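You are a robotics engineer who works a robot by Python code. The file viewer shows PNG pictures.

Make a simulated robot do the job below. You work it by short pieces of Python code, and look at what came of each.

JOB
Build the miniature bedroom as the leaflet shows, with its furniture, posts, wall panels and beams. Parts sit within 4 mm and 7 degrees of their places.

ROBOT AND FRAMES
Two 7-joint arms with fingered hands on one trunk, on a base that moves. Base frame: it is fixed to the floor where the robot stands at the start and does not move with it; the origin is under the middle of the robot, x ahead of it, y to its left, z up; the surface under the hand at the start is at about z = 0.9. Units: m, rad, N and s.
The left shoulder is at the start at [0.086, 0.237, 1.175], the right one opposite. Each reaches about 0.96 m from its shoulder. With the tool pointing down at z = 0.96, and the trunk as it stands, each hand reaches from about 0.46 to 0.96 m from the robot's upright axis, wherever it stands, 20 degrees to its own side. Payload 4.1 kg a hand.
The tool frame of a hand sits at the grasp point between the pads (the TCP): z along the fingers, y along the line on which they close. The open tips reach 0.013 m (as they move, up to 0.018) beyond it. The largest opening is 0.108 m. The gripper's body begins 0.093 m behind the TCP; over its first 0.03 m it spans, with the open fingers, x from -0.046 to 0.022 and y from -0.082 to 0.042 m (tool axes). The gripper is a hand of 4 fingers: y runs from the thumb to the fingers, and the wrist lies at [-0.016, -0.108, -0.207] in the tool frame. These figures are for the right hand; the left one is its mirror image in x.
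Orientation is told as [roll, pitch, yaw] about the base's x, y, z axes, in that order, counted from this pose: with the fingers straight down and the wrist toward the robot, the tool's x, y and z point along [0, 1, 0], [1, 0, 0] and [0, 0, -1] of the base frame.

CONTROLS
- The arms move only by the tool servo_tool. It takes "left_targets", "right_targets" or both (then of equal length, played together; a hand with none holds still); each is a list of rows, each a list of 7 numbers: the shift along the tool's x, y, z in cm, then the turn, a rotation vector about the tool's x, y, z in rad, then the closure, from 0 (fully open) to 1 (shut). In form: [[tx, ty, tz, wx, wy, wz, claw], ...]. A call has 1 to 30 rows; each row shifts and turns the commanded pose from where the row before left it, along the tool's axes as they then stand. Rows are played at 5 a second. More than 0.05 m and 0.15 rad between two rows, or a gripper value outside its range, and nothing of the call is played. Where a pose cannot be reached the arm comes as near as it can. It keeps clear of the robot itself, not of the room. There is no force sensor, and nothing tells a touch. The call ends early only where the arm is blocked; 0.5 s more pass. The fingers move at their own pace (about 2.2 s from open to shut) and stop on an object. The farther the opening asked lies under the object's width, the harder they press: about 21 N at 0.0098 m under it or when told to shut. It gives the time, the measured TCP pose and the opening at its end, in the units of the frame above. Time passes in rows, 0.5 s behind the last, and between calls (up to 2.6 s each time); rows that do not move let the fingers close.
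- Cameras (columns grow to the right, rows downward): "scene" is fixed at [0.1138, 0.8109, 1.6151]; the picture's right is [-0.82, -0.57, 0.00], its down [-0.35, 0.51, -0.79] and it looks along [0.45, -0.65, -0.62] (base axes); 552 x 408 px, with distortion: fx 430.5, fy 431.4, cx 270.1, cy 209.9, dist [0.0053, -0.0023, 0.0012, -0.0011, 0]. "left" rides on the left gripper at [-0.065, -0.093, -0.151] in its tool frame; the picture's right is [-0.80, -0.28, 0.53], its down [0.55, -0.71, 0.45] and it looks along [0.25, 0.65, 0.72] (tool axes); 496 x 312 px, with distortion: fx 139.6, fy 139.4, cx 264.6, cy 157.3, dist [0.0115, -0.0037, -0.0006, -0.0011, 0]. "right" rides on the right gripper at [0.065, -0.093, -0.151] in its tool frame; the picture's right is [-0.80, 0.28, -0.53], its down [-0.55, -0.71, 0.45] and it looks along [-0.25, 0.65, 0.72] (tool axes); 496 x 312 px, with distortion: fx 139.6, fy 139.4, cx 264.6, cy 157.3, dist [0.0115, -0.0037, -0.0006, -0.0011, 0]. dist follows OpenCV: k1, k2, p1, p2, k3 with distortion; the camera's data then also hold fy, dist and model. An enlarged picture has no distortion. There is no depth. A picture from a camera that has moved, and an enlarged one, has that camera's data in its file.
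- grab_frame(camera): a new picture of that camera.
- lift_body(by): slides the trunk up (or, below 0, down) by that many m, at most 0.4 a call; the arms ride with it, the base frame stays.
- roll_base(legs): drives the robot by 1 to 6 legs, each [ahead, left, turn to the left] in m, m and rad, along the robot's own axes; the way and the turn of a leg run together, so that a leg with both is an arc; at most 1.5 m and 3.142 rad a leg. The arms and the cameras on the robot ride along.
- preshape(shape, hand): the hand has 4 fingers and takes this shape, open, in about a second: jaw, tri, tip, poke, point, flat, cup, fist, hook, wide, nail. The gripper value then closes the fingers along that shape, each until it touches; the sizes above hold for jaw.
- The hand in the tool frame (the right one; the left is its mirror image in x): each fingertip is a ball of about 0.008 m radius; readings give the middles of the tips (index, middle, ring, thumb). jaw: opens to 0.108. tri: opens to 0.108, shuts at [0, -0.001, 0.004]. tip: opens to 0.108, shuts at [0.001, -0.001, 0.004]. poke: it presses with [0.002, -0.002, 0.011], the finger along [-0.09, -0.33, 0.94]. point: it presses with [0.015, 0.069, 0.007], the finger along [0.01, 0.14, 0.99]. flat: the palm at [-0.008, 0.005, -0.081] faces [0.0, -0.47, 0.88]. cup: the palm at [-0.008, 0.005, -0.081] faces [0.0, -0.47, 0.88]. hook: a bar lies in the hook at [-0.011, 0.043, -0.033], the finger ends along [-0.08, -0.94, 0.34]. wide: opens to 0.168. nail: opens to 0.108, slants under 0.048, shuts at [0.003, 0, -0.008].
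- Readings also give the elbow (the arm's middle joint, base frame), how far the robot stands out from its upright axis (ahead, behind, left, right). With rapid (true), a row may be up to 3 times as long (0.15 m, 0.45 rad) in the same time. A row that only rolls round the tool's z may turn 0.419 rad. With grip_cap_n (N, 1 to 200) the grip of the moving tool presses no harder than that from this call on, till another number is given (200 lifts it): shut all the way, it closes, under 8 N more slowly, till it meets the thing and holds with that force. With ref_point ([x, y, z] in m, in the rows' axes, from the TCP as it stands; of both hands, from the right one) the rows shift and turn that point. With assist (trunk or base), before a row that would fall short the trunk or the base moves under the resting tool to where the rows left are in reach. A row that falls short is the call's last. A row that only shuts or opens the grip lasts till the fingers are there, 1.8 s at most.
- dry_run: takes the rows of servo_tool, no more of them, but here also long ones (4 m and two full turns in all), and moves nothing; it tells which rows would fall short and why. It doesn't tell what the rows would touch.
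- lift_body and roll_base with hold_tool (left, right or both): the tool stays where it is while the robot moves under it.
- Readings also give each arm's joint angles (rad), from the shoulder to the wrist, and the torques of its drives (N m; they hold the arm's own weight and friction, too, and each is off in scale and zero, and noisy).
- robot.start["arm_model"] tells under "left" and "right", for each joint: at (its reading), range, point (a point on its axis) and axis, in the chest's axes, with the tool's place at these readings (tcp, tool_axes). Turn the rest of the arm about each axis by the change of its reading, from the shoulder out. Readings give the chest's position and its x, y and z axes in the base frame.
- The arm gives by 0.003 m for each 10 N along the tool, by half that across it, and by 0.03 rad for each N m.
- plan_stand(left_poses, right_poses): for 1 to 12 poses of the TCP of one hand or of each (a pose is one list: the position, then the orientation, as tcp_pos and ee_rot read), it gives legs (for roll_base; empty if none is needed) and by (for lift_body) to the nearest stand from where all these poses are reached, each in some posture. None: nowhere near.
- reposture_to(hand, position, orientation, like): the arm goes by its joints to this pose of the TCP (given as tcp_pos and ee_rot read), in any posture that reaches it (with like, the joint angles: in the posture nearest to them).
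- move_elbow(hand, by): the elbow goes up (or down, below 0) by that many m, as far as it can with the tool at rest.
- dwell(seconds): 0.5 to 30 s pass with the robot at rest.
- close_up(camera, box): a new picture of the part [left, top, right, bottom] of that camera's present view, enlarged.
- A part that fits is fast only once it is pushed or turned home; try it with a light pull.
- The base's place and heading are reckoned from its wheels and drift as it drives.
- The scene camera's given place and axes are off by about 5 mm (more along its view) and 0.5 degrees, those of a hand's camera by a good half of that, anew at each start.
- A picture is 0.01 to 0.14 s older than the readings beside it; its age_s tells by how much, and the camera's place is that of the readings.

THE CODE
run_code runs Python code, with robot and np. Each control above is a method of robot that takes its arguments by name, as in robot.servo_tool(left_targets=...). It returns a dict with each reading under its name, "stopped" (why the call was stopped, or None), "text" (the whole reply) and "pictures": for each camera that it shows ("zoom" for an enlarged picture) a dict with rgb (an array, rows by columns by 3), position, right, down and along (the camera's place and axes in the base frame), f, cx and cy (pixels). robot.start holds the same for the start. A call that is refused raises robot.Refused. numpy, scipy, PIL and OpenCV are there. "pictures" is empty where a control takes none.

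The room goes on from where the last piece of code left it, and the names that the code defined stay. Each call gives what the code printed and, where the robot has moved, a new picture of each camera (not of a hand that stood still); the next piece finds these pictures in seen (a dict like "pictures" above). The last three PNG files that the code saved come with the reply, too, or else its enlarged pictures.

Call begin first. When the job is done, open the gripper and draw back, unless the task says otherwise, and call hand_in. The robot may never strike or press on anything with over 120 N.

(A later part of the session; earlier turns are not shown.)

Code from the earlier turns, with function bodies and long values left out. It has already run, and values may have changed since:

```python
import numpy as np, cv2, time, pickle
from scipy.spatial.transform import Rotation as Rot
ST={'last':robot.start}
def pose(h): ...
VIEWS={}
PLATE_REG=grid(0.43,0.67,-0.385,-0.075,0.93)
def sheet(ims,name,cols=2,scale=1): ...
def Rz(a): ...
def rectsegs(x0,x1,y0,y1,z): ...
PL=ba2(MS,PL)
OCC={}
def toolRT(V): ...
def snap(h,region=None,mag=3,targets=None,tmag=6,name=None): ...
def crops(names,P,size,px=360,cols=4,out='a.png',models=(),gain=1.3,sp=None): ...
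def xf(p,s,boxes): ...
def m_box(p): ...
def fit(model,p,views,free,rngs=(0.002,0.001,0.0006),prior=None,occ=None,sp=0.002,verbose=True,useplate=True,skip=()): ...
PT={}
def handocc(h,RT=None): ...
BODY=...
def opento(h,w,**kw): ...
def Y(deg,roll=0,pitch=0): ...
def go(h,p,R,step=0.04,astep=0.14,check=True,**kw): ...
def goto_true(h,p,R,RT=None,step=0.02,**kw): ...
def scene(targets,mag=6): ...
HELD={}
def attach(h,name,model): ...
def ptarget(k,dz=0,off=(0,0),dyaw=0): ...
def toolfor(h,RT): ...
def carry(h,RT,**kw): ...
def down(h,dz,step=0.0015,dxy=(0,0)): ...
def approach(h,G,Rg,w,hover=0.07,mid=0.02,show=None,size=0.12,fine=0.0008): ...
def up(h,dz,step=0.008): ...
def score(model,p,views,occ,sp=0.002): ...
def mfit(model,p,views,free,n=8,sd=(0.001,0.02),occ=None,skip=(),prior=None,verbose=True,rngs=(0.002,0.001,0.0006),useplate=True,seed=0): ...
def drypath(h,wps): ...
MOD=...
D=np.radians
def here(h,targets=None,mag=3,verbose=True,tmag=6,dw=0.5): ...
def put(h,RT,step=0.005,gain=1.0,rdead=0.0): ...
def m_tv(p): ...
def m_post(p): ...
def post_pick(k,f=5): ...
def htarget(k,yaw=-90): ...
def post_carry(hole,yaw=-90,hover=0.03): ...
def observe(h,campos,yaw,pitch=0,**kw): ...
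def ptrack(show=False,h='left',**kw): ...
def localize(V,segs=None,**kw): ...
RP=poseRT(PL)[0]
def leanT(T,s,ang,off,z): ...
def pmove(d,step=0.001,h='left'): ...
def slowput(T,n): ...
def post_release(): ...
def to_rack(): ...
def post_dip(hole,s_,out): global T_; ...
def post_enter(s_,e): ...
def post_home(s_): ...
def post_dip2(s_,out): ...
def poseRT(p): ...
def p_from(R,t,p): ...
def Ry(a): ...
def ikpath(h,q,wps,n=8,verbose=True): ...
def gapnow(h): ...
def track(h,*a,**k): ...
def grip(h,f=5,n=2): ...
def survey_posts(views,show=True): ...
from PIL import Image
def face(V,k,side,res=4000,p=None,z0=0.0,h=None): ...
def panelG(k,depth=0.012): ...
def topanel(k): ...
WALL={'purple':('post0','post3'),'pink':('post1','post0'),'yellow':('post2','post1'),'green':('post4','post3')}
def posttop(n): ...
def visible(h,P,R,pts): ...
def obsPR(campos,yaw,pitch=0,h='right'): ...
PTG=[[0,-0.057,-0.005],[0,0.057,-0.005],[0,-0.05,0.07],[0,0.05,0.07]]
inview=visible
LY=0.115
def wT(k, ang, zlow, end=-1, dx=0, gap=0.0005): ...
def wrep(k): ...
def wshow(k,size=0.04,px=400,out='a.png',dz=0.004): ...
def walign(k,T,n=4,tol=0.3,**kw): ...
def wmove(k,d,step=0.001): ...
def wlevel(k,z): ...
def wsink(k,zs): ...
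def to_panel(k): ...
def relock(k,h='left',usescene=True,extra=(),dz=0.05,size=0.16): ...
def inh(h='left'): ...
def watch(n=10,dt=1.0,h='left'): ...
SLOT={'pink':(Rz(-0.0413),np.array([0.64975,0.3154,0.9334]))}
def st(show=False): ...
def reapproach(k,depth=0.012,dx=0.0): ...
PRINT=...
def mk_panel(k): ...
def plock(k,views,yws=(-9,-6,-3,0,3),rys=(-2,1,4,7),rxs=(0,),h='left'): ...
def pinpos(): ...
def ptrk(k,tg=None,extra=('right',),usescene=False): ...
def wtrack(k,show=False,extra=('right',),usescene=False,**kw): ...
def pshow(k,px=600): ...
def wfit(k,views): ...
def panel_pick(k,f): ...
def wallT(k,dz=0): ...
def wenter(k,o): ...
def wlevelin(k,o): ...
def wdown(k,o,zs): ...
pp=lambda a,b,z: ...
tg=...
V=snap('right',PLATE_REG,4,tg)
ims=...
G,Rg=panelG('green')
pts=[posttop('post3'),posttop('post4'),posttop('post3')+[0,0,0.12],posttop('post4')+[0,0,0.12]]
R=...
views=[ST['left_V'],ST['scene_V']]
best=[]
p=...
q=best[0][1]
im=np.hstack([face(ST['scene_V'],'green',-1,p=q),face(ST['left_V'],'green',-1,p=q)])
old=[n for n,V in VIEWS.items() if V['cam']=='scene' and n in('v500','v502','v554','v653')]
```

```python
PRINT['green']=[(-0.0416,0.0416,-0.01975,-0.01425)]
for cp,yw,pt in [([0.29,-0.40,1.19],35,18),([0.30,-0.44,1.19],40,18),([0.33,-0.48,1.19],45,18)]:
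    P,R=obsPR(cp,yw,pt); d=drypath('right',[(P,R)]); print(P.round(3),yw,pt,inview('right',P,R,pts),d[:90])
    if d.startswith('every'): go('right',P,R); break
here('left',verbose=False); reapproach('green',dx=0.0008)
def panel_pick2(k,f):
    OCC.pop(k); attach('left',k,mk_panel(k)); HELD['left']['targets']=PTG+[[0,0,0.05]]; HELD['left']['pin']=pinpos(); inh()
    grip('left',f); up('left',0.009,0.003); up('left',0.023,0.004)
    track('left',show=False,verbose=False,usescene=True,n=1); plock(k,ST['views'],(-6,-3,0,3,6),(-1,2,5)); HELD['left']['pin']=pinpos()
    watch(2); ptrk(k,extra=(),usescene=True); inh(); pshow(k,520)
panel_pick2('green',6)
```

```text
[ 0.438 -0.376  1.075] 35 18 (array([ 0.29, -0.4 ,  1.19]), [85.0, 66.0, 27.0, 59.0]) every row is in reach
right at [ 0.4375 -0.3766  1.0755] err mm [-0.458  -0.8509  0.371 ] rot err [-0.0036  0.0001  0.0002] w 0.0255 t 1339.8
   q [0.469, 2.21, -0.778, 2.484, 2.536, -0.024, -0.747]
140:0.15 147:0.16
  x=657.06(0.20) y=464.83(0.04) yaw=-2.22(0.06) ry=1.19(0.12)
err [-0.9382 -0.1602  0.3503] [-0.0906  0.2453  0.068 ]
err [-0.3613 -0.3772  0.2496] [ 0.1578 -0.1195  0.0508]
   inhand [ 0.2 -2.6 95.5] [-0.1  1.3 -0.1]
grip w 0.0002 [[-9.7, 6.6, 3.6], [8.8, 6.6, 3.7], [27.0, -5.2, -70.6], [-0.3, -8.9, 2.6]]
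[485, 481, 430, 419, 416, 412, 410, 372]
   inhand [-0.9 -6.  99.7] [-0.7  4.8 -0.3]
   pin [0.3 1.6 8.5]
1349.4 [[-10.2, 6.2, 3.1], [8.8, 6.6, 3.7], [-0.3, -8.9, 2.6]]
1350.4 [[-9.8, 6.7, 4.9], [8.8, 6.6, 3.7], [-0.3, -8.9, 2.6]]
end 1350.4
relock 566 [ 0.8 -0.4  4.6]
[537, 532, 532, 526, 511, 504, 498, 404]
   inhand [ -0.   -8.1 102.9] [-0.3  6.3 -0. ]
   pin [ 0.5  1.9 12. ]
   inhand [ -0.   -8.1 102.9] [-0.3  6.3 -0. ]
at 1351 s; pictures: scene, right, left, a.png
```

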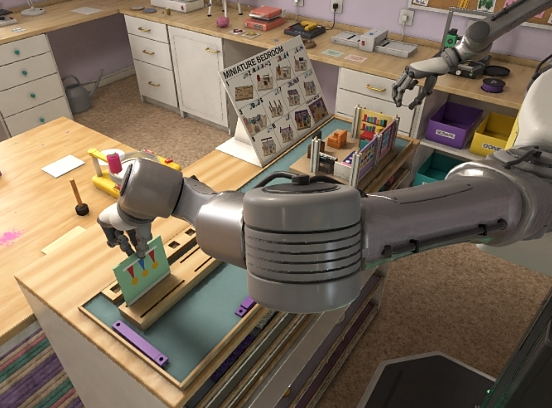

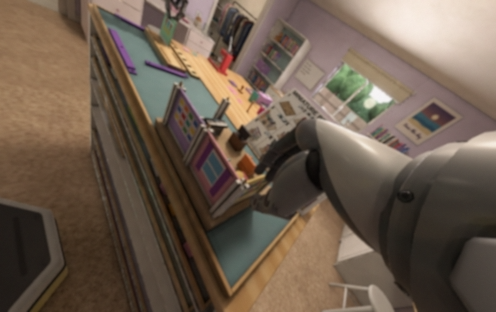

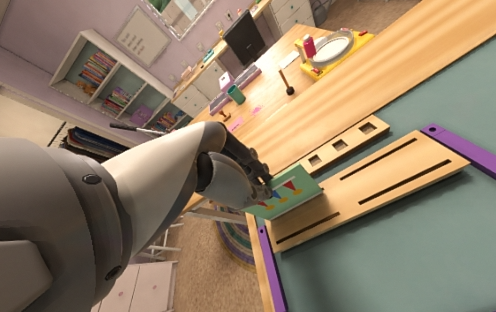

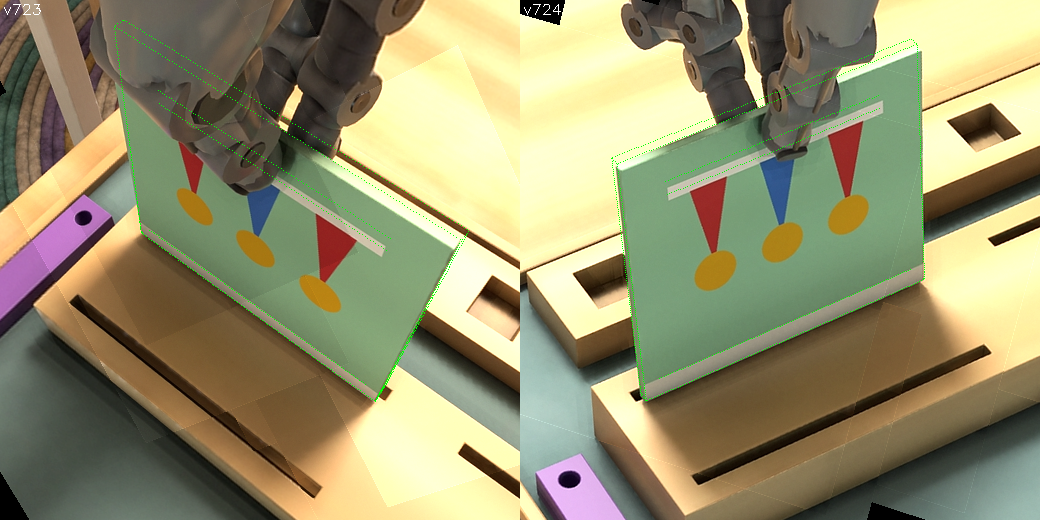

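```python
R,t=ST['left_RT']; print(t)
views=ST['views']; oc=[handocc('left',(R,t))]; oc2=oc+list(OCC.values()); best=[]
for z in (0.0035,0.0065,0.0095,0.0125,0.0155):
  for ry in (0,2.5,5,7.5):
    Rn=Y(0).T@Rot.from_rotvec([0,D(ry),0]).as_matrix(); tn=np.array([0,-0.001,z])-Rn@[0,0,0.0915]
    q=p_from(R@Rn,t+R@tn,PT['green']); q=fit(HELD['left']['model'],q,views,'x y z yaw rx ry'.split(),(0.002,0.001,0.0006),{a:(q[a],0.002) for a in 'xyz'},oc,0.004,False)
    best.append((score(HELD['left']['model'],q,views,oc2),q))
best.sort(key=lambda b:-b[0]); print([int(b[0]) for b in best]); q=best[0][1]; Rp,tp=poseRT(q); print(tp,np.degrees([q['yaw'],q['rx'],q['ry']]),'inhand',R.T@(tp-t)*1000,'pin',R.T@(tp+Rp@[0,0,0.0915]-t)*1000)
crops(views,tp+Rp@[0,0,0.05],0.16,640,2,models=[HELD['left']['model'](q)])
crops(views,t,0.06,500,2,out='b.png');
```

```text
[0.66   0.465  1.0388]
[832, 831, 830, 571, 559, 552, 524, 520, 519, 485, 476, 429, 419, 413, 398, 388, 383, 363, 323, 294]
[0.6523 0.4657 0.9353] [-2.2813 -0.0662  4.3982] inhand [  0.0714  -7.6813 103.5147] pin [ 0.7154 -0.6588 12.2868]
at 1351 s; pictures: a.png, b.png
```

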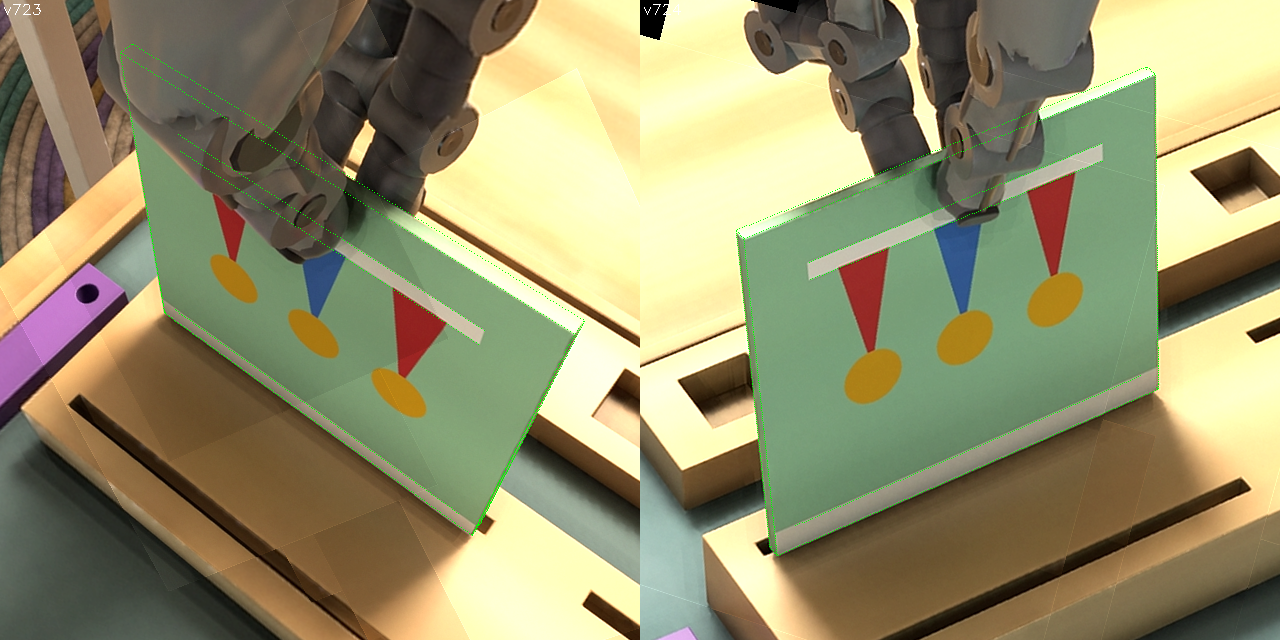

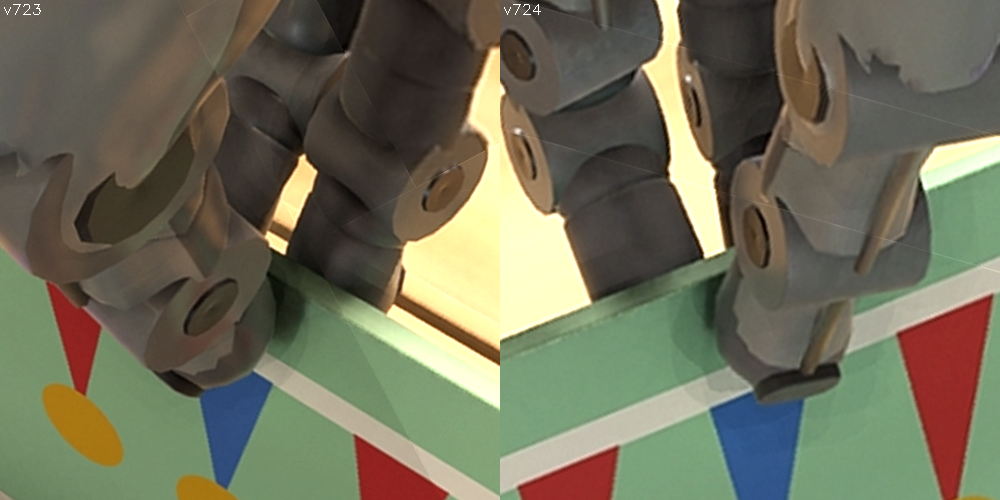

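```python
PT['green']=q; HELD['left'].update(R=R.T@Rp,t=R.T@(tp-t)); HELD['left']['pin']=pinpos()
for n in ('v719','v720','v721','v722'): print(n,VIEWS[n]['cam'],VIEWS[n]['reading']['time_s'])
vs=[VIEWS['v721'],VIEWS['v722']]
q1=mfit(HELD['left']['model'],q,vs,'x y z yaw rx ry'.split(),8,(0.002,0.02),occ=oc); R1,t1=toolRT(vs[0]); Rp1,tp1=poseRT(q1); print('pin then',R1.T@(tp1+Rp1@[0,0,0.0915]-t1)*1000)
# slot outline
def m_slot(p): return xf(p,rectsegs(-p['lx']/2,p['lx']/2,-p['ly']/2,p['ly']/2,0),[(0,0,0,0,0,0)])
sl=dict(x=0.6121,y=0.4672,z=0.9334,yaw=-0.0415,lx=0.0055,ly=0.118)
sl=fit(m_slot,sl,[VIEWS['v715'],VIEWS['v716']]+vs,'x y yaw lx ly'.split(),(0.0015,0.001,0.0006),skip=('rack',))
```

```text
v719 scene 1341.4
v720 left 1342.2
v721 left 1348.4
v722 scene 1348.4
  scores [874, 869, 584, 492, 463, 366, 350, 315]
404:0.14 490:0.14
  x=655.20(0.04) y=464.25(0.04) z=935.53(0.06) yaw=-2.51(0.03) rx=-0.93(0.03) ry=2.52(0.03)
pin then [ 0.7462 -0.6096 11.9523]
118:0.22 82:0.06 118:0.10 118:0.15
  x=612.07(0.02) y=467.25(0.17) yaw=-2.31(0.04) lx=4.91(0.04) ly=119.34(0.33)
at 1351 s; pictures: none, as the robot has not moved
```

```python
SLOT['green']=(Rz(D(-2.36)),np.array([0.6560,0.4654,0.9334]))
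def st(k):
    ptrk(k,extra=(),usescene=True); inh(); Rp,tp=poseRT(PT[k]); R,t=SLOT[k]
    o=np.array([R.T@(tp+Rp@[0,e*LY/2,0]-t)-[0,e*LY/2,0] for e in(-1,1)])*1000; print('   ends',o.round(2).tolist(),'rot',np.degrees(Rot.from_matrix(R.T@Rp).as_rotvec()).round(1)); return o
def smove(k,d,dyaw=0,step=0.0015):
    R,t=ST['left_RT']; Rp,tp=poseRT(PT[k]); dR=Rz(dyaw); goto_true('left',tp+dR@(t-tp)+SLOT[k][0]@np.array(d)/1000,dR@R,step=step)
Rs,ts=SLOT['green']; T=(Rs@Rot.from_rotvec([D(1.0),D(1.5),0]).as_matrix(),ts+[0,0,0.0025])
put('left',T,step=0.003); o=st('green')
for it in range(6):
    if o[:,2].max()<-1.5: break
    lo=int(np.argmin(o[:,2])); big=abs(o[1,0]-o[0,0])>0.6
    if np.abs(o[:,0]).max()<0.45: smove('green',[-0.5*o[:,0].mean(),-0.5*o[:,1].mean(),-o[:,2].max()-3])
    else: smove('green',[-0.85*o[:,0].mean(),-0.7*o[:,1].mean(),0.5-o[lo,2] if o[lo,2]>-1.5 else 0],0.85*(o[1,0]-o[0,0])/115 if big else 0)
    o=st('green')
if o[:,2].max()<-1.5:
    put('left',(Rs,ts+[0,0,-0.0215]),step=0.003); o=st('green')
pshow('green',520)
```

```text
inhand [  0.   -8.  103.3] [-0.4  4.6 -0.1]
   ends [[-0.92, 0.25, 1.24], [-1.25, 0.23, 3.69]] rot [1.2 1.8 0.2]
   inhand [ -0.4  -7.8 103.1] [-0.7  4.3  0.3]
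   ends [[1.18, -0.41, 0.97], [0.18, -0.43, 2.72]] rot [0.9 1.6 0.5]
   inhand [ -3.5  -6.8 102.7] [-2.5  3.7 -0.2]
   ends [[0.52, -3.05, 3.02], [1.48, -3.07, 1.1]] rot [-0.9  1.  -0.5]
   inhand [ -3.3  -5.2 102.8] [-2.4  2.8 -0.1]
   ends [[1.99, -0.67, 1.8], [1.8, -0.68, 0.16]] rot [-0.8  0.2  0.1]
   inhand [ -3.6  -5.3 102.9] [-2.5  2.9 -0. ]
   ends [[0.65, -0.87, 2.77], [0.38, -0.89, 0.8]] rot [-1.   0.2  0.1]
   inhand [ -3.5  -5.1 103.2] [-2.6  2.9  0. ]
   ends [[-0.51, 0.02, 2.13], [-0.9, 0.0, 0.29]] rot [-0.9  0.3  0.2]
   inhand [ -2.9  -4.9 103. ] [-2.2  2.8  0.4]
   ends [[0.4, 0.3, 1.89], [-0.83, 0.29, 0.64]] rot [-0.6  0.1  0.6]
at 1360 s; pictures: scene, left, a.png
```

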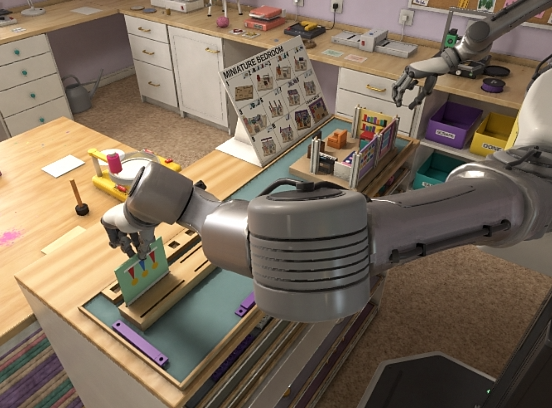

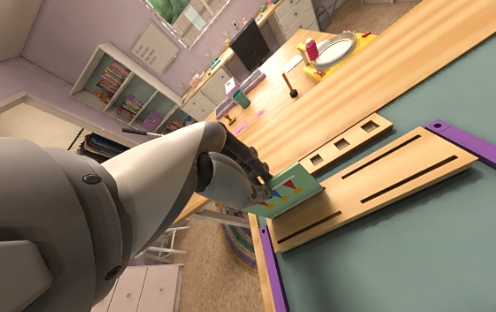

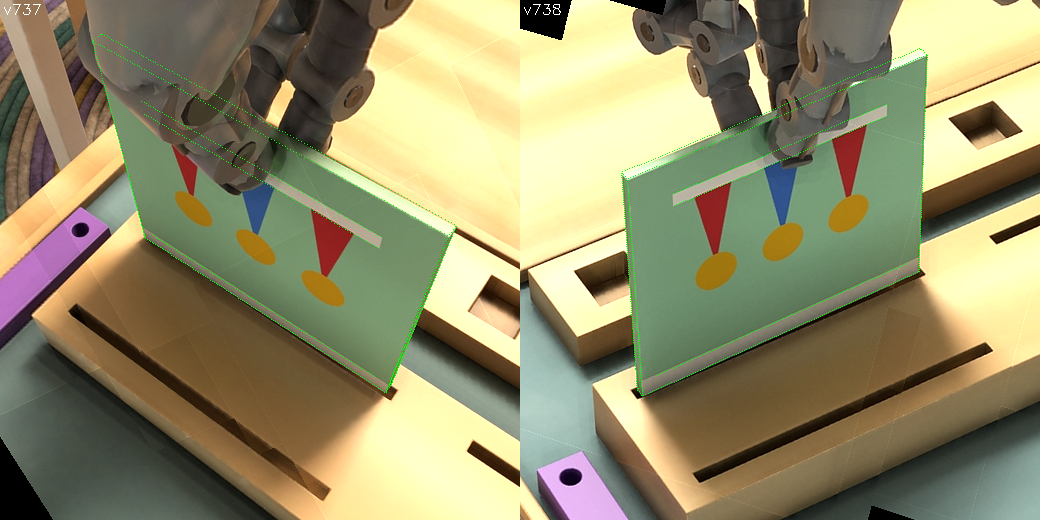

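```python
Rt=Rs@Rot.from_rotvec([D(-2.5),D(0.5),0]).as_matrix(); T=(Rt,ts+Rs@[0,LY/2,0.0008]-Rt@[0,LY/2,0])
put('left',T,step=0.003); o=st('green')
for it in range(8):
    if o[1,2]<-1.6: break
    if abs(o[1,0])<0.5 and o[1,2]>-0.2 and o[1,1]<1.5: smove('green',[-0.5*o[1,0],-0.5*o[1,1],-o[1,2]-2.6])
    else: smove('green',[-0.8*o[1,0],-0.7*o[1,1],0.7-o[1,2]])
    o=st('green')
for it in range(8):
    if o[0,2]<-1.6 or o[1,2]>-1.2: break
    dyaw=(o[1,0]-o[0,0])/115
    smove('green',[-0.7*o[:,0].mean(),-0.5*o[:,1].mean(),-2.2 if abs(o[0,0])<0.9 else 0],0.8*dyaw if abs(dyaw)>0.004 else 0); o=st('green')
if o[:,2].max()<-1.5:
    put('left',(Rs,ts+[0,0,-0.011]),step=0.002); o=st('green')
    put('left',(Rs,ts+[0,0,-0.0215]),step=0.003); o=st('green')
pshow('green',520)
```

```text
inhand [ -2.8  -5.  103.1] [-2.2  2.8  0.4]
   ends [[0.9, 0.68, 6.7], [0.61, 0.58, 1.85]] rot [-2.4  0.5  0.1]
   inhand [ -2.8  -5.  102.8] [-2.2  2.7  0.4]
   ends [[0.19, 0.29, 5.83], [0.02, 0.18, 0.86]] rot [-2.5  0.5  0.1]
   inhand [ -0.3  -5.  103.8] [-0.7  2.9  0.4]
   ends [[0.79, 2.23, -0.19], [0.52, 2.22, -2.14]] rot [-1.   0.6  0.1]
   inhand [  0.9  -3.8 103.4] [-0.   2.1  0.5]
   ends [[0.8, 1.75, -2.42], [0.35, 1.75, -2.85]] rot [-0.2 -0.2  0.2]
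   inhand [ -0.1  -4.3 104. ] [-0.6  2.5  0.7]
   ends [[0.3, -0.38, -12.23], [0.42, -0.4, -13.81]] rot [-0.8  0.3 -0.1]
   inhand [ -0.1  -4.7 103.5] [-0.6  2.4  0.7]
   ends [[0.44, -0.48, -20.4], [0.53, -0.49, -20.87]] rot [-0.2 -0.5 -0. ]
at 1369 s; pictures: scene, left, a.png
```

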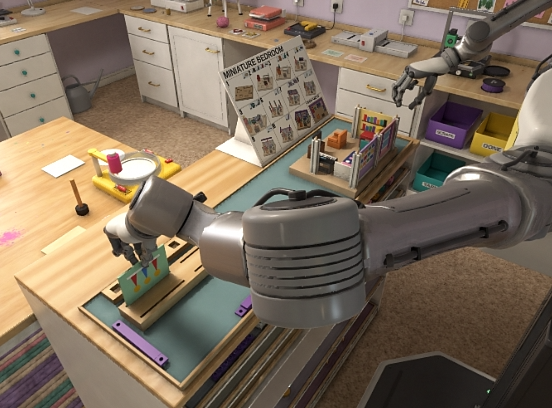

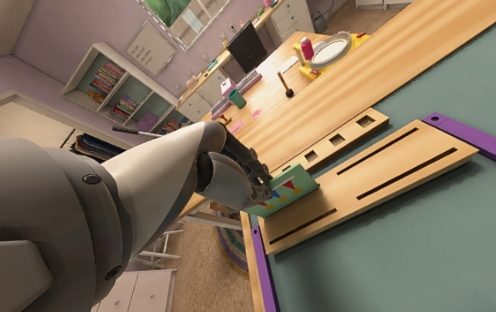

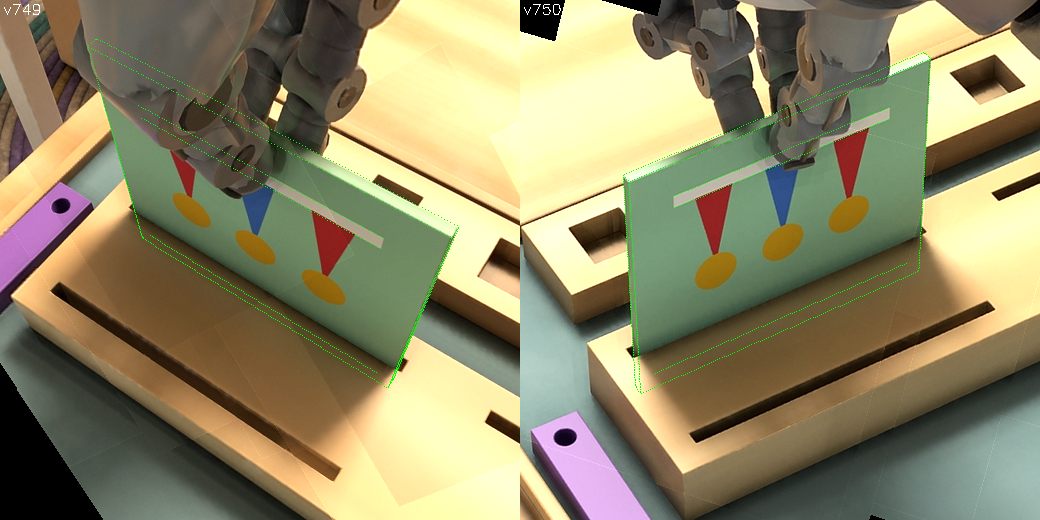

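```python
down('left',0.0008); opento('left',0.017); HELD.pop('left')
G=ts+Rs@[0.0011,0,-0.0218+0.1037-0.013+0.0036]; Rg=Y(-2.36)
for i in range(3):
    R0_,t0=ST['left_RT']; goto_true('left',t0+(G-t0)*(1 if i==0 else 0.8),Rg,step=0.003); R,t=here('left',PTG and [G+[0,-0.05,0],G+[0,0.05,0],G+[0,0,-0.05]],verbose=False); print('err',(t-G)*1000)
    if np.abs(t-G).max()<0.0007: break
PT['green']=mfit(mk_panel('green'),PT['green'],[ST['left_V'],scene([G+[0,0,-0.03]])],'x y z yaw rx ry'.split(),6,(0.0005,0.02),occ=[handocc('left')])
attach('left','green',mk_panel('green')); HELD['left']['targets']=PTG+[[0,0,0.05]]; HELD['left']['pin']=pinpos(); inh()
grip('left',8); o=st('green')
for dz in (0.007,0.008):
    up('left',dz,0.003); o=st('green')
pshow('green',520)
```

```text
err [-0.8398 -0.2983  0.0676]
err [0.1918 0.081  0.1115]
  scores [541, 540, 540, 540, 462, 283]
243:0.14 286:0.11
  x=657.49(0.17) y=464.78(0.09) z=910.91(0.15) yaw=-2.61(0.05) rx=-0.06(0.07) ry=-0.35(0.14)
   inhand [-0.7  0.1 95.1] [-0.1 -0.3 -0.4]
grip w 0.0 [[-9.4, 6.9, 5.7], [9.9, 6.1, 3.7], [27.7, -3.8, -70.7], [-1.2, -9.1, 3.1]]
   inhand [-0.8 -0.3 94.8] [-0.   0.4 -0.5]
   ends [[0.87, -0.65, -22.24], [1.52, -0.65, -22.39]] rot [-0.1  0.3 -0.3]
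   inhand [ 1.8 -1.1 95.1] [ 1.6  1.  -0.4]
   ends [[0.73, 1.53, -17.21], [1.2, 1.48, -13.96]] rot [ 1.6  1.  -0.2]
   inhand [ 1.2 -0.8 95.8] [ 1.3  1.  -0.4]
   ends [[0.03, 1.79, -9.79], [0.49, 1.76, -7.1]] rot [ 1.3  1.  -0.2]
at 1381 s; pictures: scene, left, a.png
```

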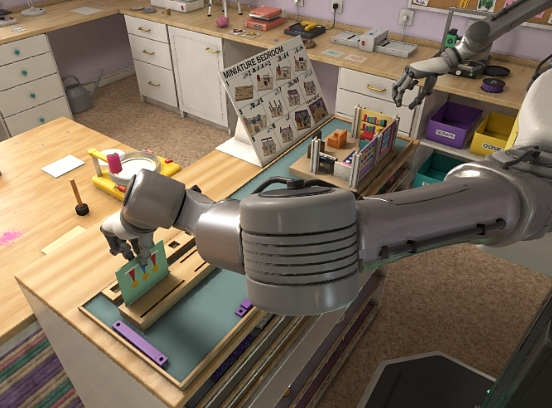

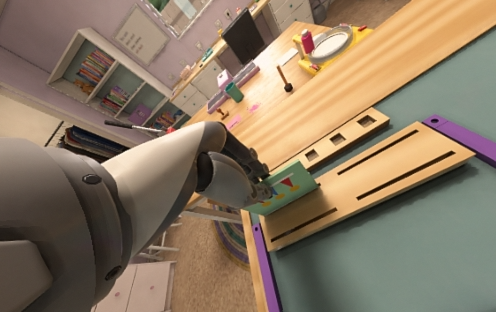

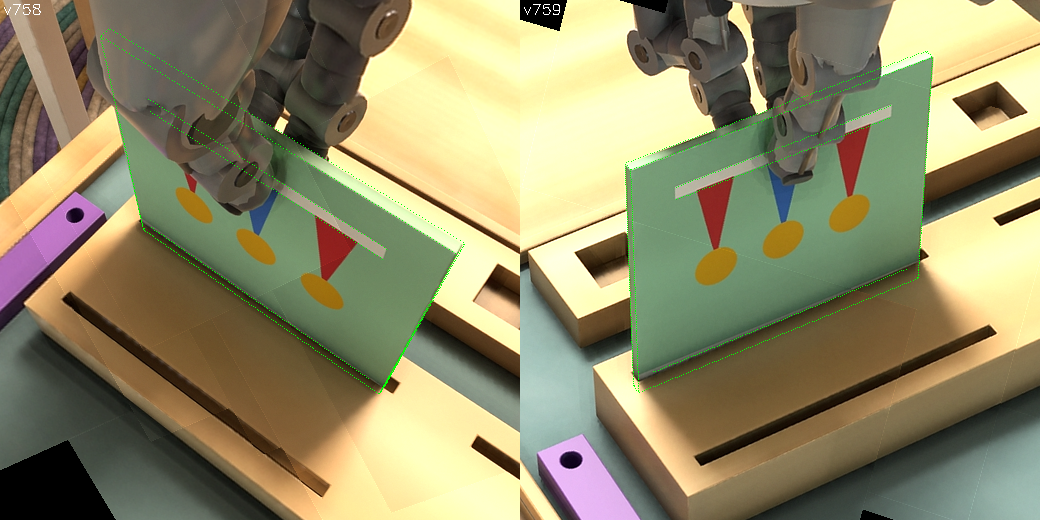

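```python
smove('green',[-0.7,-0.8,7],step=0.003); o=st('green'); up('left',0.012,0.004); o=st('green'); print(pinpos()*1000)
if pinpos()[2]<0.0065:
    up('left',0.06,0.008)
    WT={k:wallT(k) for k in WALL}
    T=wlevel('green',0.04); p,R=toolfor('left',T); print(p); Rh=Rz(D(55))@R
    print(drypath('left',[([0.60,0.25,1.13],Rh),([0.55,0.06,p[2]],R),(p,R)]))
    go('left',[0.60,0.25,1.13],Rh,step=0.02,astep=0.1); go('left',[0.55,0.06,p[2]],R,step=0.02,astep=0.1); ST['left_RT']=(R,np.array([0.55,0.06,p[2]]))
    ptrk('green',extra=()); inh(); print(pinpos()*1000)
pshow('green',480)
```

```text
inhand [ 1.5  0.3 95.2] [ 1.4  0.  -0.7]
   ends [[0.61, 1.02, -2.77], [1.71, 0.98, 0.11]] rot [ 1.4 -0.  -0.5]
   inhand [ 1.1 -6.1 95. ] [ 1.  4. -2.]
   ends [[-7.39, 1.17, 9.55], [-3.54, 1.09, 11.58]] rot [ 1.1  4.  -1.9]
[-0.5965  0.3585  3.7407]
[ 0.522  -0.1048  1.1715]
every row is in reach
left at [0.5988 0.2509 1.1297] err mm [-1.2  0.9 -0.3] rot err [-0.0014  0.0039 -0.006 ] w 0.0 t 1388.8
   q [1.843, 1.515, -1.848, 2.231, 1.421, -0.588, 0.595]
left at [0.5485 0.0607 1.1728] err mm [-1.5     0.7     1.2765] rot err [-0.0077  0.0034  0.0059] w 0.0 t 1392.2
   q [1.787, 1.129, -1.438, 2.002, 2.272, -0.831, -0.494]
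loc v764 inl 614 / 1858 med 0.348 dv [-0.7044  1.0056 -1.3553 -0.2866 -2.4363 -3.3724]
relock 302 [-0.9  0.8  4.8]
[322, 322, 321, 289, 289, 288, 252, 251]
   inhand [ 1.7 -3.9 94.2] [ 1.6  2.3 -2.8]
   pin [-0.9 -0.2  2.8]
   inhand [ 1.7 -3.9 94.2] [ 1.6  2.3 -2.8]
[-0.9065 -0.2401  2.7873]
at 1393 s; pictures: scene, left, a.png
```

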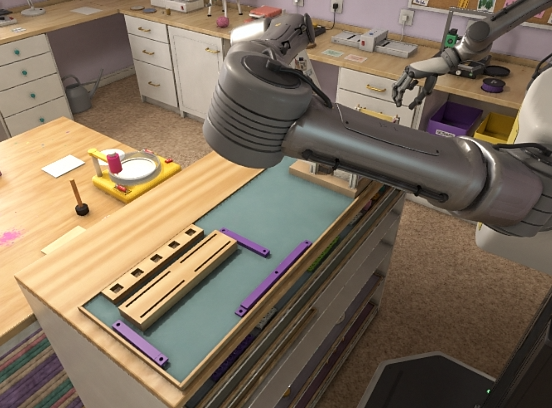

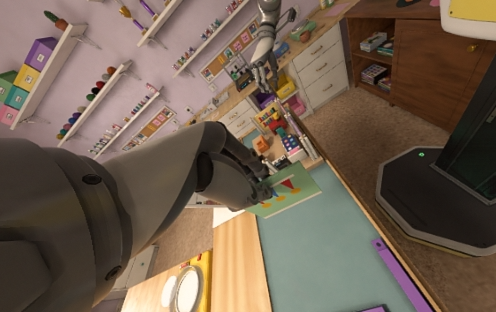

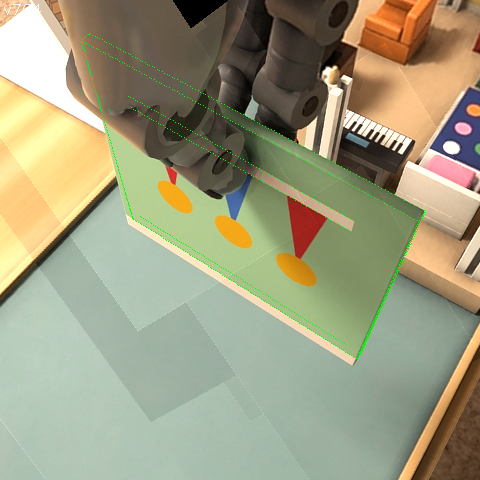

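```python
T=wlevel('green',0.04); carry('left',T,step=0.02); HELD['left']['pin']=np.array([-0.0006,0,0.0037]); HELD['left']['sc']=0
wtrack('green'); plock('green',ST['views'],(-5,-2.5,0),(2,4,6),(1.2,)); HELD['left']['pin']=pinpos()
survey_posts(ST['views']); WT={k:wallT(k) for k in WALL}
put('left',wT('green',3,0.014)); o,w=wtrack('green'); pshow('green'); wshow('green',0.05,450,out='b.png')
```

```text
left at [ 0.5226 -0.1043  1.1706] err mm [0.3139 1.2776 0.0036] rot err [ 0.0055 -0.0047  0.0016] w 0.0 t 1395.0
   q [1.97, 0.766, -1.548, 1.937, 2.11, -0.651, -0.134]
loc v765 inl 783 / 1787 med 0.224 dv [-0.3566 -1.766  -0.1311  7.1289 -1.3753 -2.5688]
relock 539 [-1.1 -1.4  1.5]
[599, 592, 561, 551, 549, 459, 421, 272]
   inhand [ 1.7 -7.4 92.7] [ 1.5  3.9 -3.2]
   pin [-0.8 -1.2  1.5]
s590 A(dx,gap,z) [-4.72  1.38 39.98] B [-3.82 -0.17 40.4 ] rot [ 0.22  2.19 -0.44] inhand [ 1.7 -7.4 92.7]
[594, 563, 545, 544, 543, 543, 541, 437]
   inhand [ 1.7 -7.4 92.7] [ 1.5  3.9 -3.2]
   pin [-0.8 -1.2  1.5]
NM foot [ -0.33  -0.51 -15.99] top [ -0.09   0.08 104.8 ] yaw -0.7
NR foot [ -0.    -0.38 -15.89] top [ -0.02  -0.29 104.91] yaw -0.9
FR foot [ -0.38   0.03 -16.15] top [ -0.96   1.01 104.64] yaw -0.2
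NL foot [ -0.25   0.   -15.83] top [ -0.16  -0.4  104.97] yaw -1.1
FL foot [  0.02  -0.06 -15.58] top [ -0.49  -0.65 105.22] yaw -1.4
s557 A(dx,gap,z) [-1.12 -3.33 15.94] B [ 4.05  4.67 18.35] rot [ 1.18 -0.9  -2.59] inhand [-0.6 -6.7 93. ]
at 1398 s; pictures: scene, left, a.png, b.png
```

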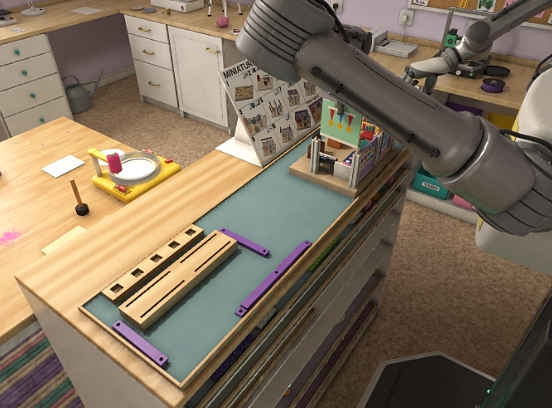

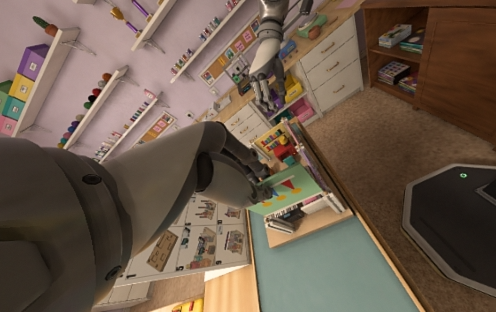

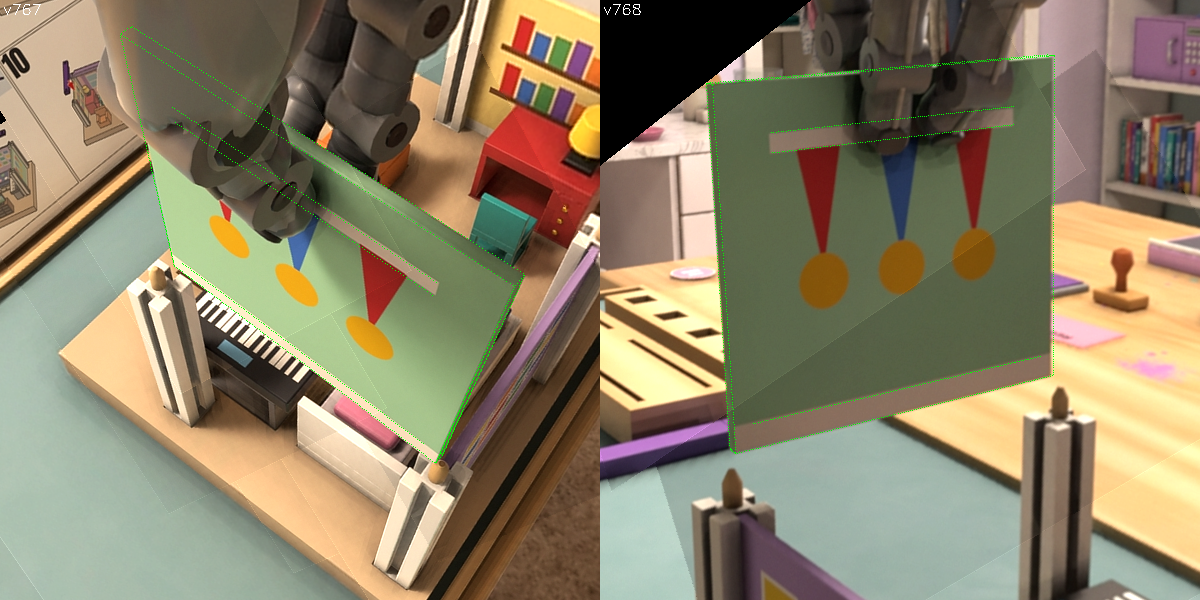

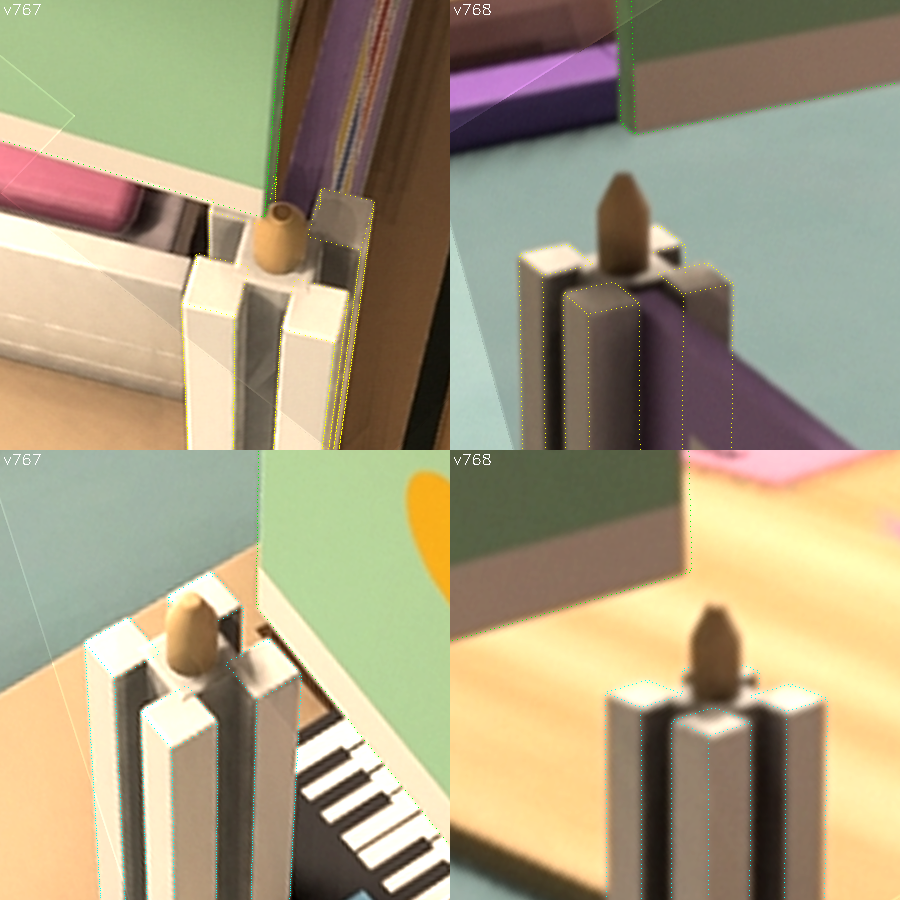

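```python
c=ptarget('FR',-0.0158,(-0.0002,-0.0001))[1]; PT['post2'].update(x=c[0],y=c[1],z=c[2],rx=0.,ry=0.,yaw=PL['yaw']+D(0.4)); OCC['post2']=m_post(PT['post2'])[1][0]
_wtrack=wtrack
def wtrack(k,show=False,**kw): return _wtrack(k,show,extra=('right',),usescene=(k=='green'),**kw)
o,w=wtrack('green')
put('left',wT('green',3.3,0.013,gap=0.001)); o,w=wtrack('green'); print(pinpos()*1000)
o,w=wtrack('green'); pshow('green',480); wshow('green',0.05,400,out='b.png')
```

```text
s889 A(dx,gap,z) [ 0.08 -3.23 15.56] B [ 5.16  4.56 17.88] rot [ 1.12 -1.63 -2.55] inhand [-0.5 -5.6 93.7]
s1073 A(dx,gap,z) [-0.18  1.51 13.43] B [-1.45 -0.09 20.38] rot [3.47 0.15 0.64] inhand [-0.5 -5.7 93.5]
[-0.5894 -1.4124  2.0597]
s1088 A(dx,gap,z) [ 0.35  1.66 13.42] B [-2.66 -0.21 20.28] rot [3.42 0.21 1.51] inhand [-0.5 -6.1 93.4]
at 1401 s; pictures: scene, left, a.png, b.png
```

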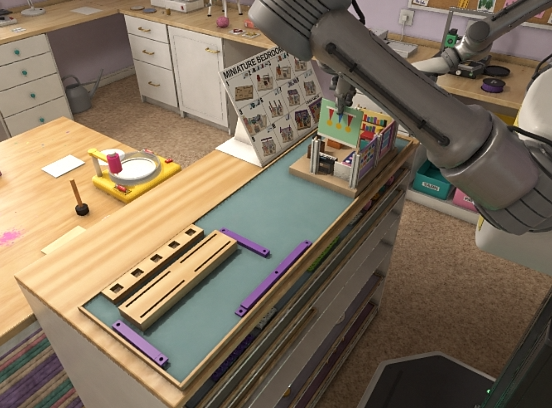

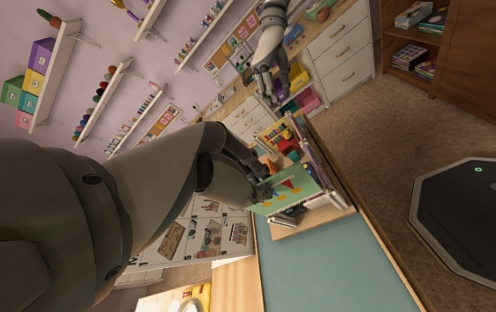

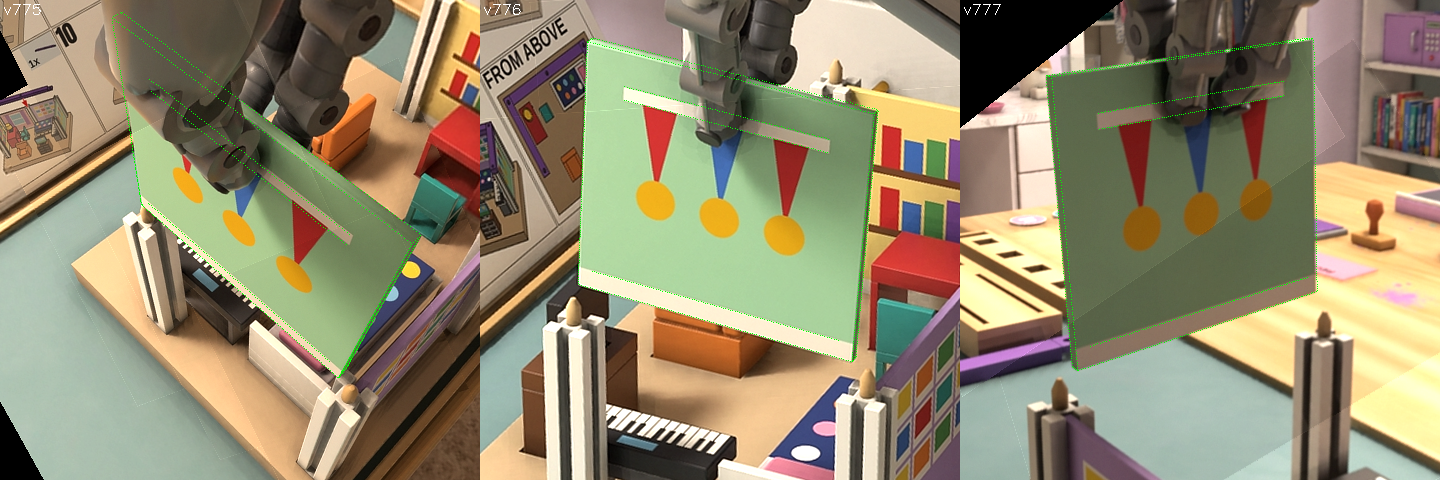

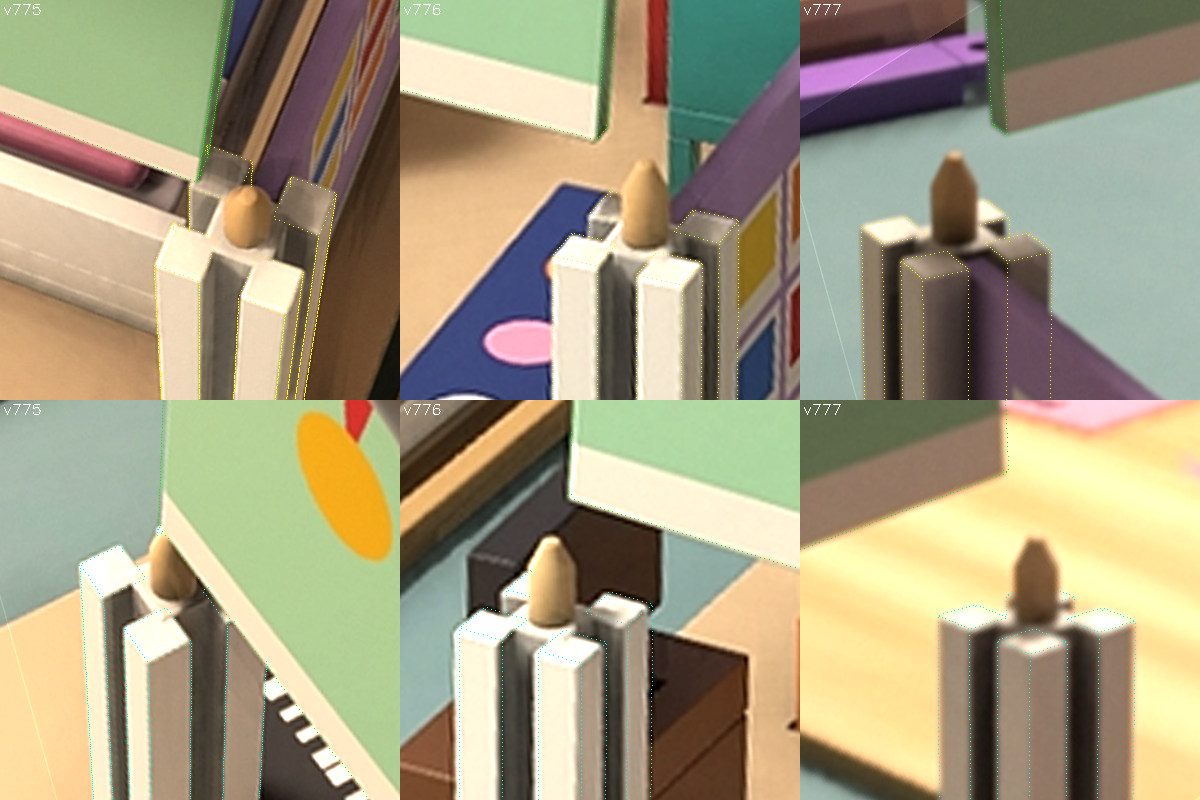

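```python
put('left',wT('green',3.3,0.005,gap=0.0012),step=0.003); o,w=wtrack('green')
o,ok=wenter('green',o); print(ok); wshow('green',0.04,400)
```

```text
loc v778 inl 827 / 1702 med 0.210 dv [ 1.0914 -0.2731  0.1104  5.3508 -1.1443 -1.7527]
s1065 A(dx,gap,z) [-1.07  1.17  4.32] B [-0.54  0.24 11.17] rot [ 3.42  0.17 -0.26] inhand [-0.7 -6.8 93.7]
loc v781 inl 844 / 1691 med 0.200 dv [-0.5436  0.1688 -0.5386  4.6024 -2.0809 -1.1694]
s976 A(dx,gap,z) [ 0.49  5.35 -0.17] B [ 1.82 -3.63 10.65] rot [ 5.4   0.16 -0.65] inhand [ 2.4 -5.9 93.4]
loc v784 inl 696 / 1619 med 0.246 dv [-0.4829 -1.1864 -1.2285  4.2463 -2.7311 -2.3163]
s1138 A(dx,gap,z) [ 1.66 -2.44  3.82] B [2.23 3.76 8.88] rot [ 2.52 -0.51 -0.3 ] inhand [-2.4 -5.1 93. ]
loc v787 inl 819 / 1687 med 0.208 dv [-0.0608 -1.0712 -0.5056  4.8693 -1.097  -1.6115]
s1110 A(dx,gap,z) [-1.48  2.43  0.07] B [ 0.48 -0.97  7.59] rot [ 3.75 -0.3  -0.99] inhand [-0.3 -5.5 93.5]
loc v790 inl 829 / 1688 med 0.212 dv [ 0.312  -1.2938  0.2499  4.9187 -1.1029 -2.7054]
s1102 A(dx,gap,z) [0.03 1.65 1.21] B [ 2.11 -0.19  8.71] rot [ 3.74 -0.28 -1.05] inhand [-0.3 -5.5 93.5]
loc v793 inl 782 / 1684 med 0.227 dv [ 0.0597 -1.4115  0.0647  5.2998 -2.2357 -2.289 ]
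s964 A(dx,gap,z) [ 2.81  5.82 -4.64] B [ 0.16 -3.95  7.39] rot [ 6.01 -0.26  1.31] inhand [ 3.4 -5.6 93.1]
loc v796 inl 717 / 1558 med 0.237 dv [ 0.7052 -1.65    0.5464  6.3699  0.7354 -4.3096]
s981 A(dx,gap,z) [ -0.14   1.37 -11.94] B [-0.32  0.49  0.37] rot [6.15 0.1  0.09] inhand [ 3.8 -5.5 93.4]
loc v799 inl 603 / 1484 med 0.281 dv [ 1.093  -0.7585 -0.273   3.3726  0.6441 -6.0533]
s944 A(dx,gap,z) [ -0.17   0.09 -14.45] B [ 1.16  1.76 -2.32] rot [ 6.05 -0.24 -0.68] inhand [ 3.2 -5.1 93.5]
True
at 1414 s; pictures: scene, left, a.png
```

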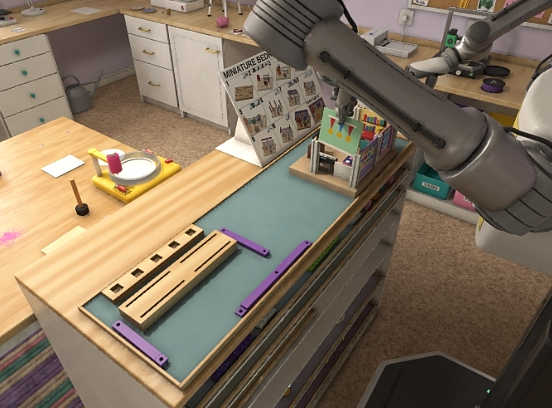

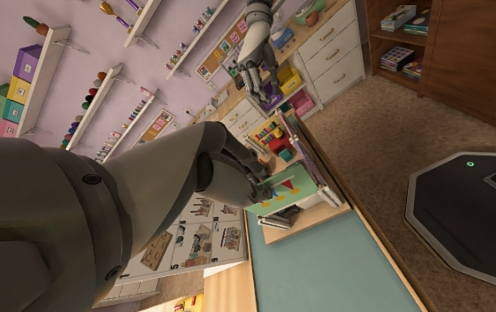

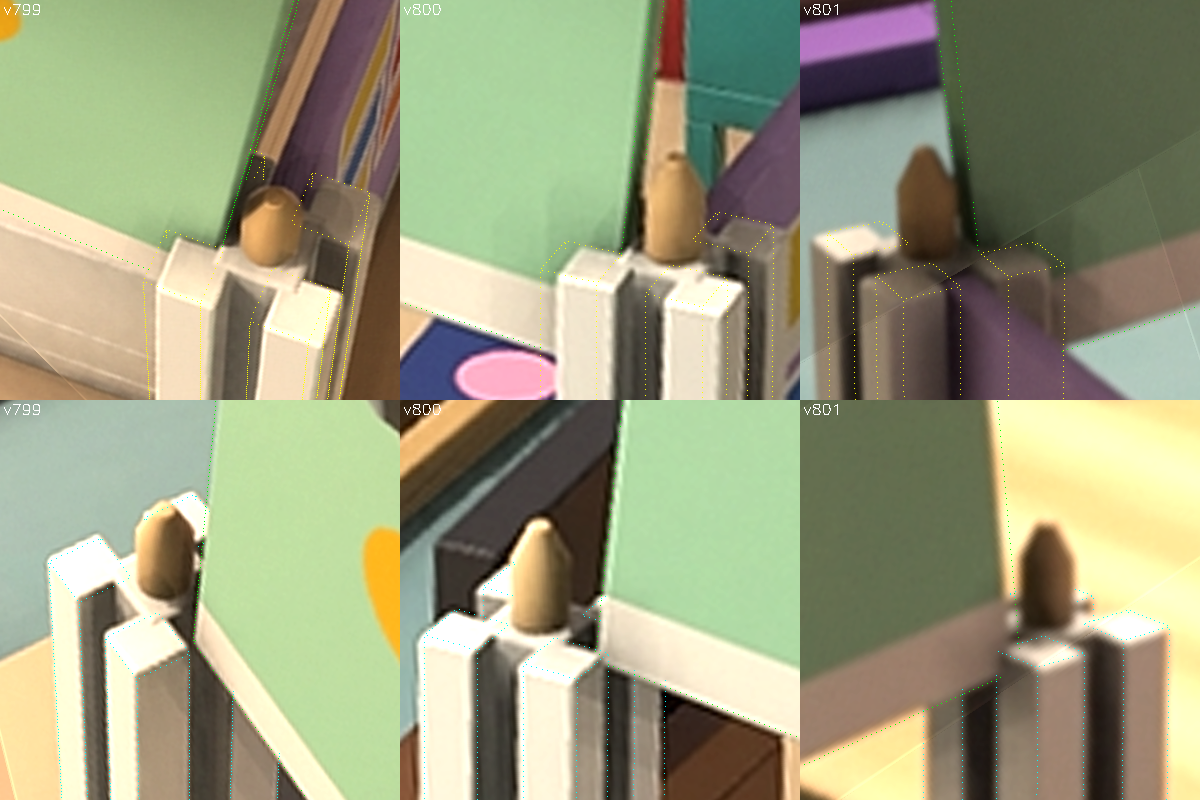

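```python
slowput(wT('green',3.0,-0.0105,gap=0.0002,dx=-0.0002),5); o,w=wtrack('green'); wshow('green',0.04,400)
```

```text
loc v802 inl 800 / 1631 med 0.204 dv [ 0.1825 -1.3542  1.4517  5.0639  0.6092 -1.3667]
s958 A(dx,gap,z) [ -0.15   1.18 -10.42] B [ 0.49  0.12 -5.78] rot [ 2.31 -0.79 -0.34] inhand [ 2.9 -4.7 94. ]
at 1416 s; pictures: scene, left, a.png
```

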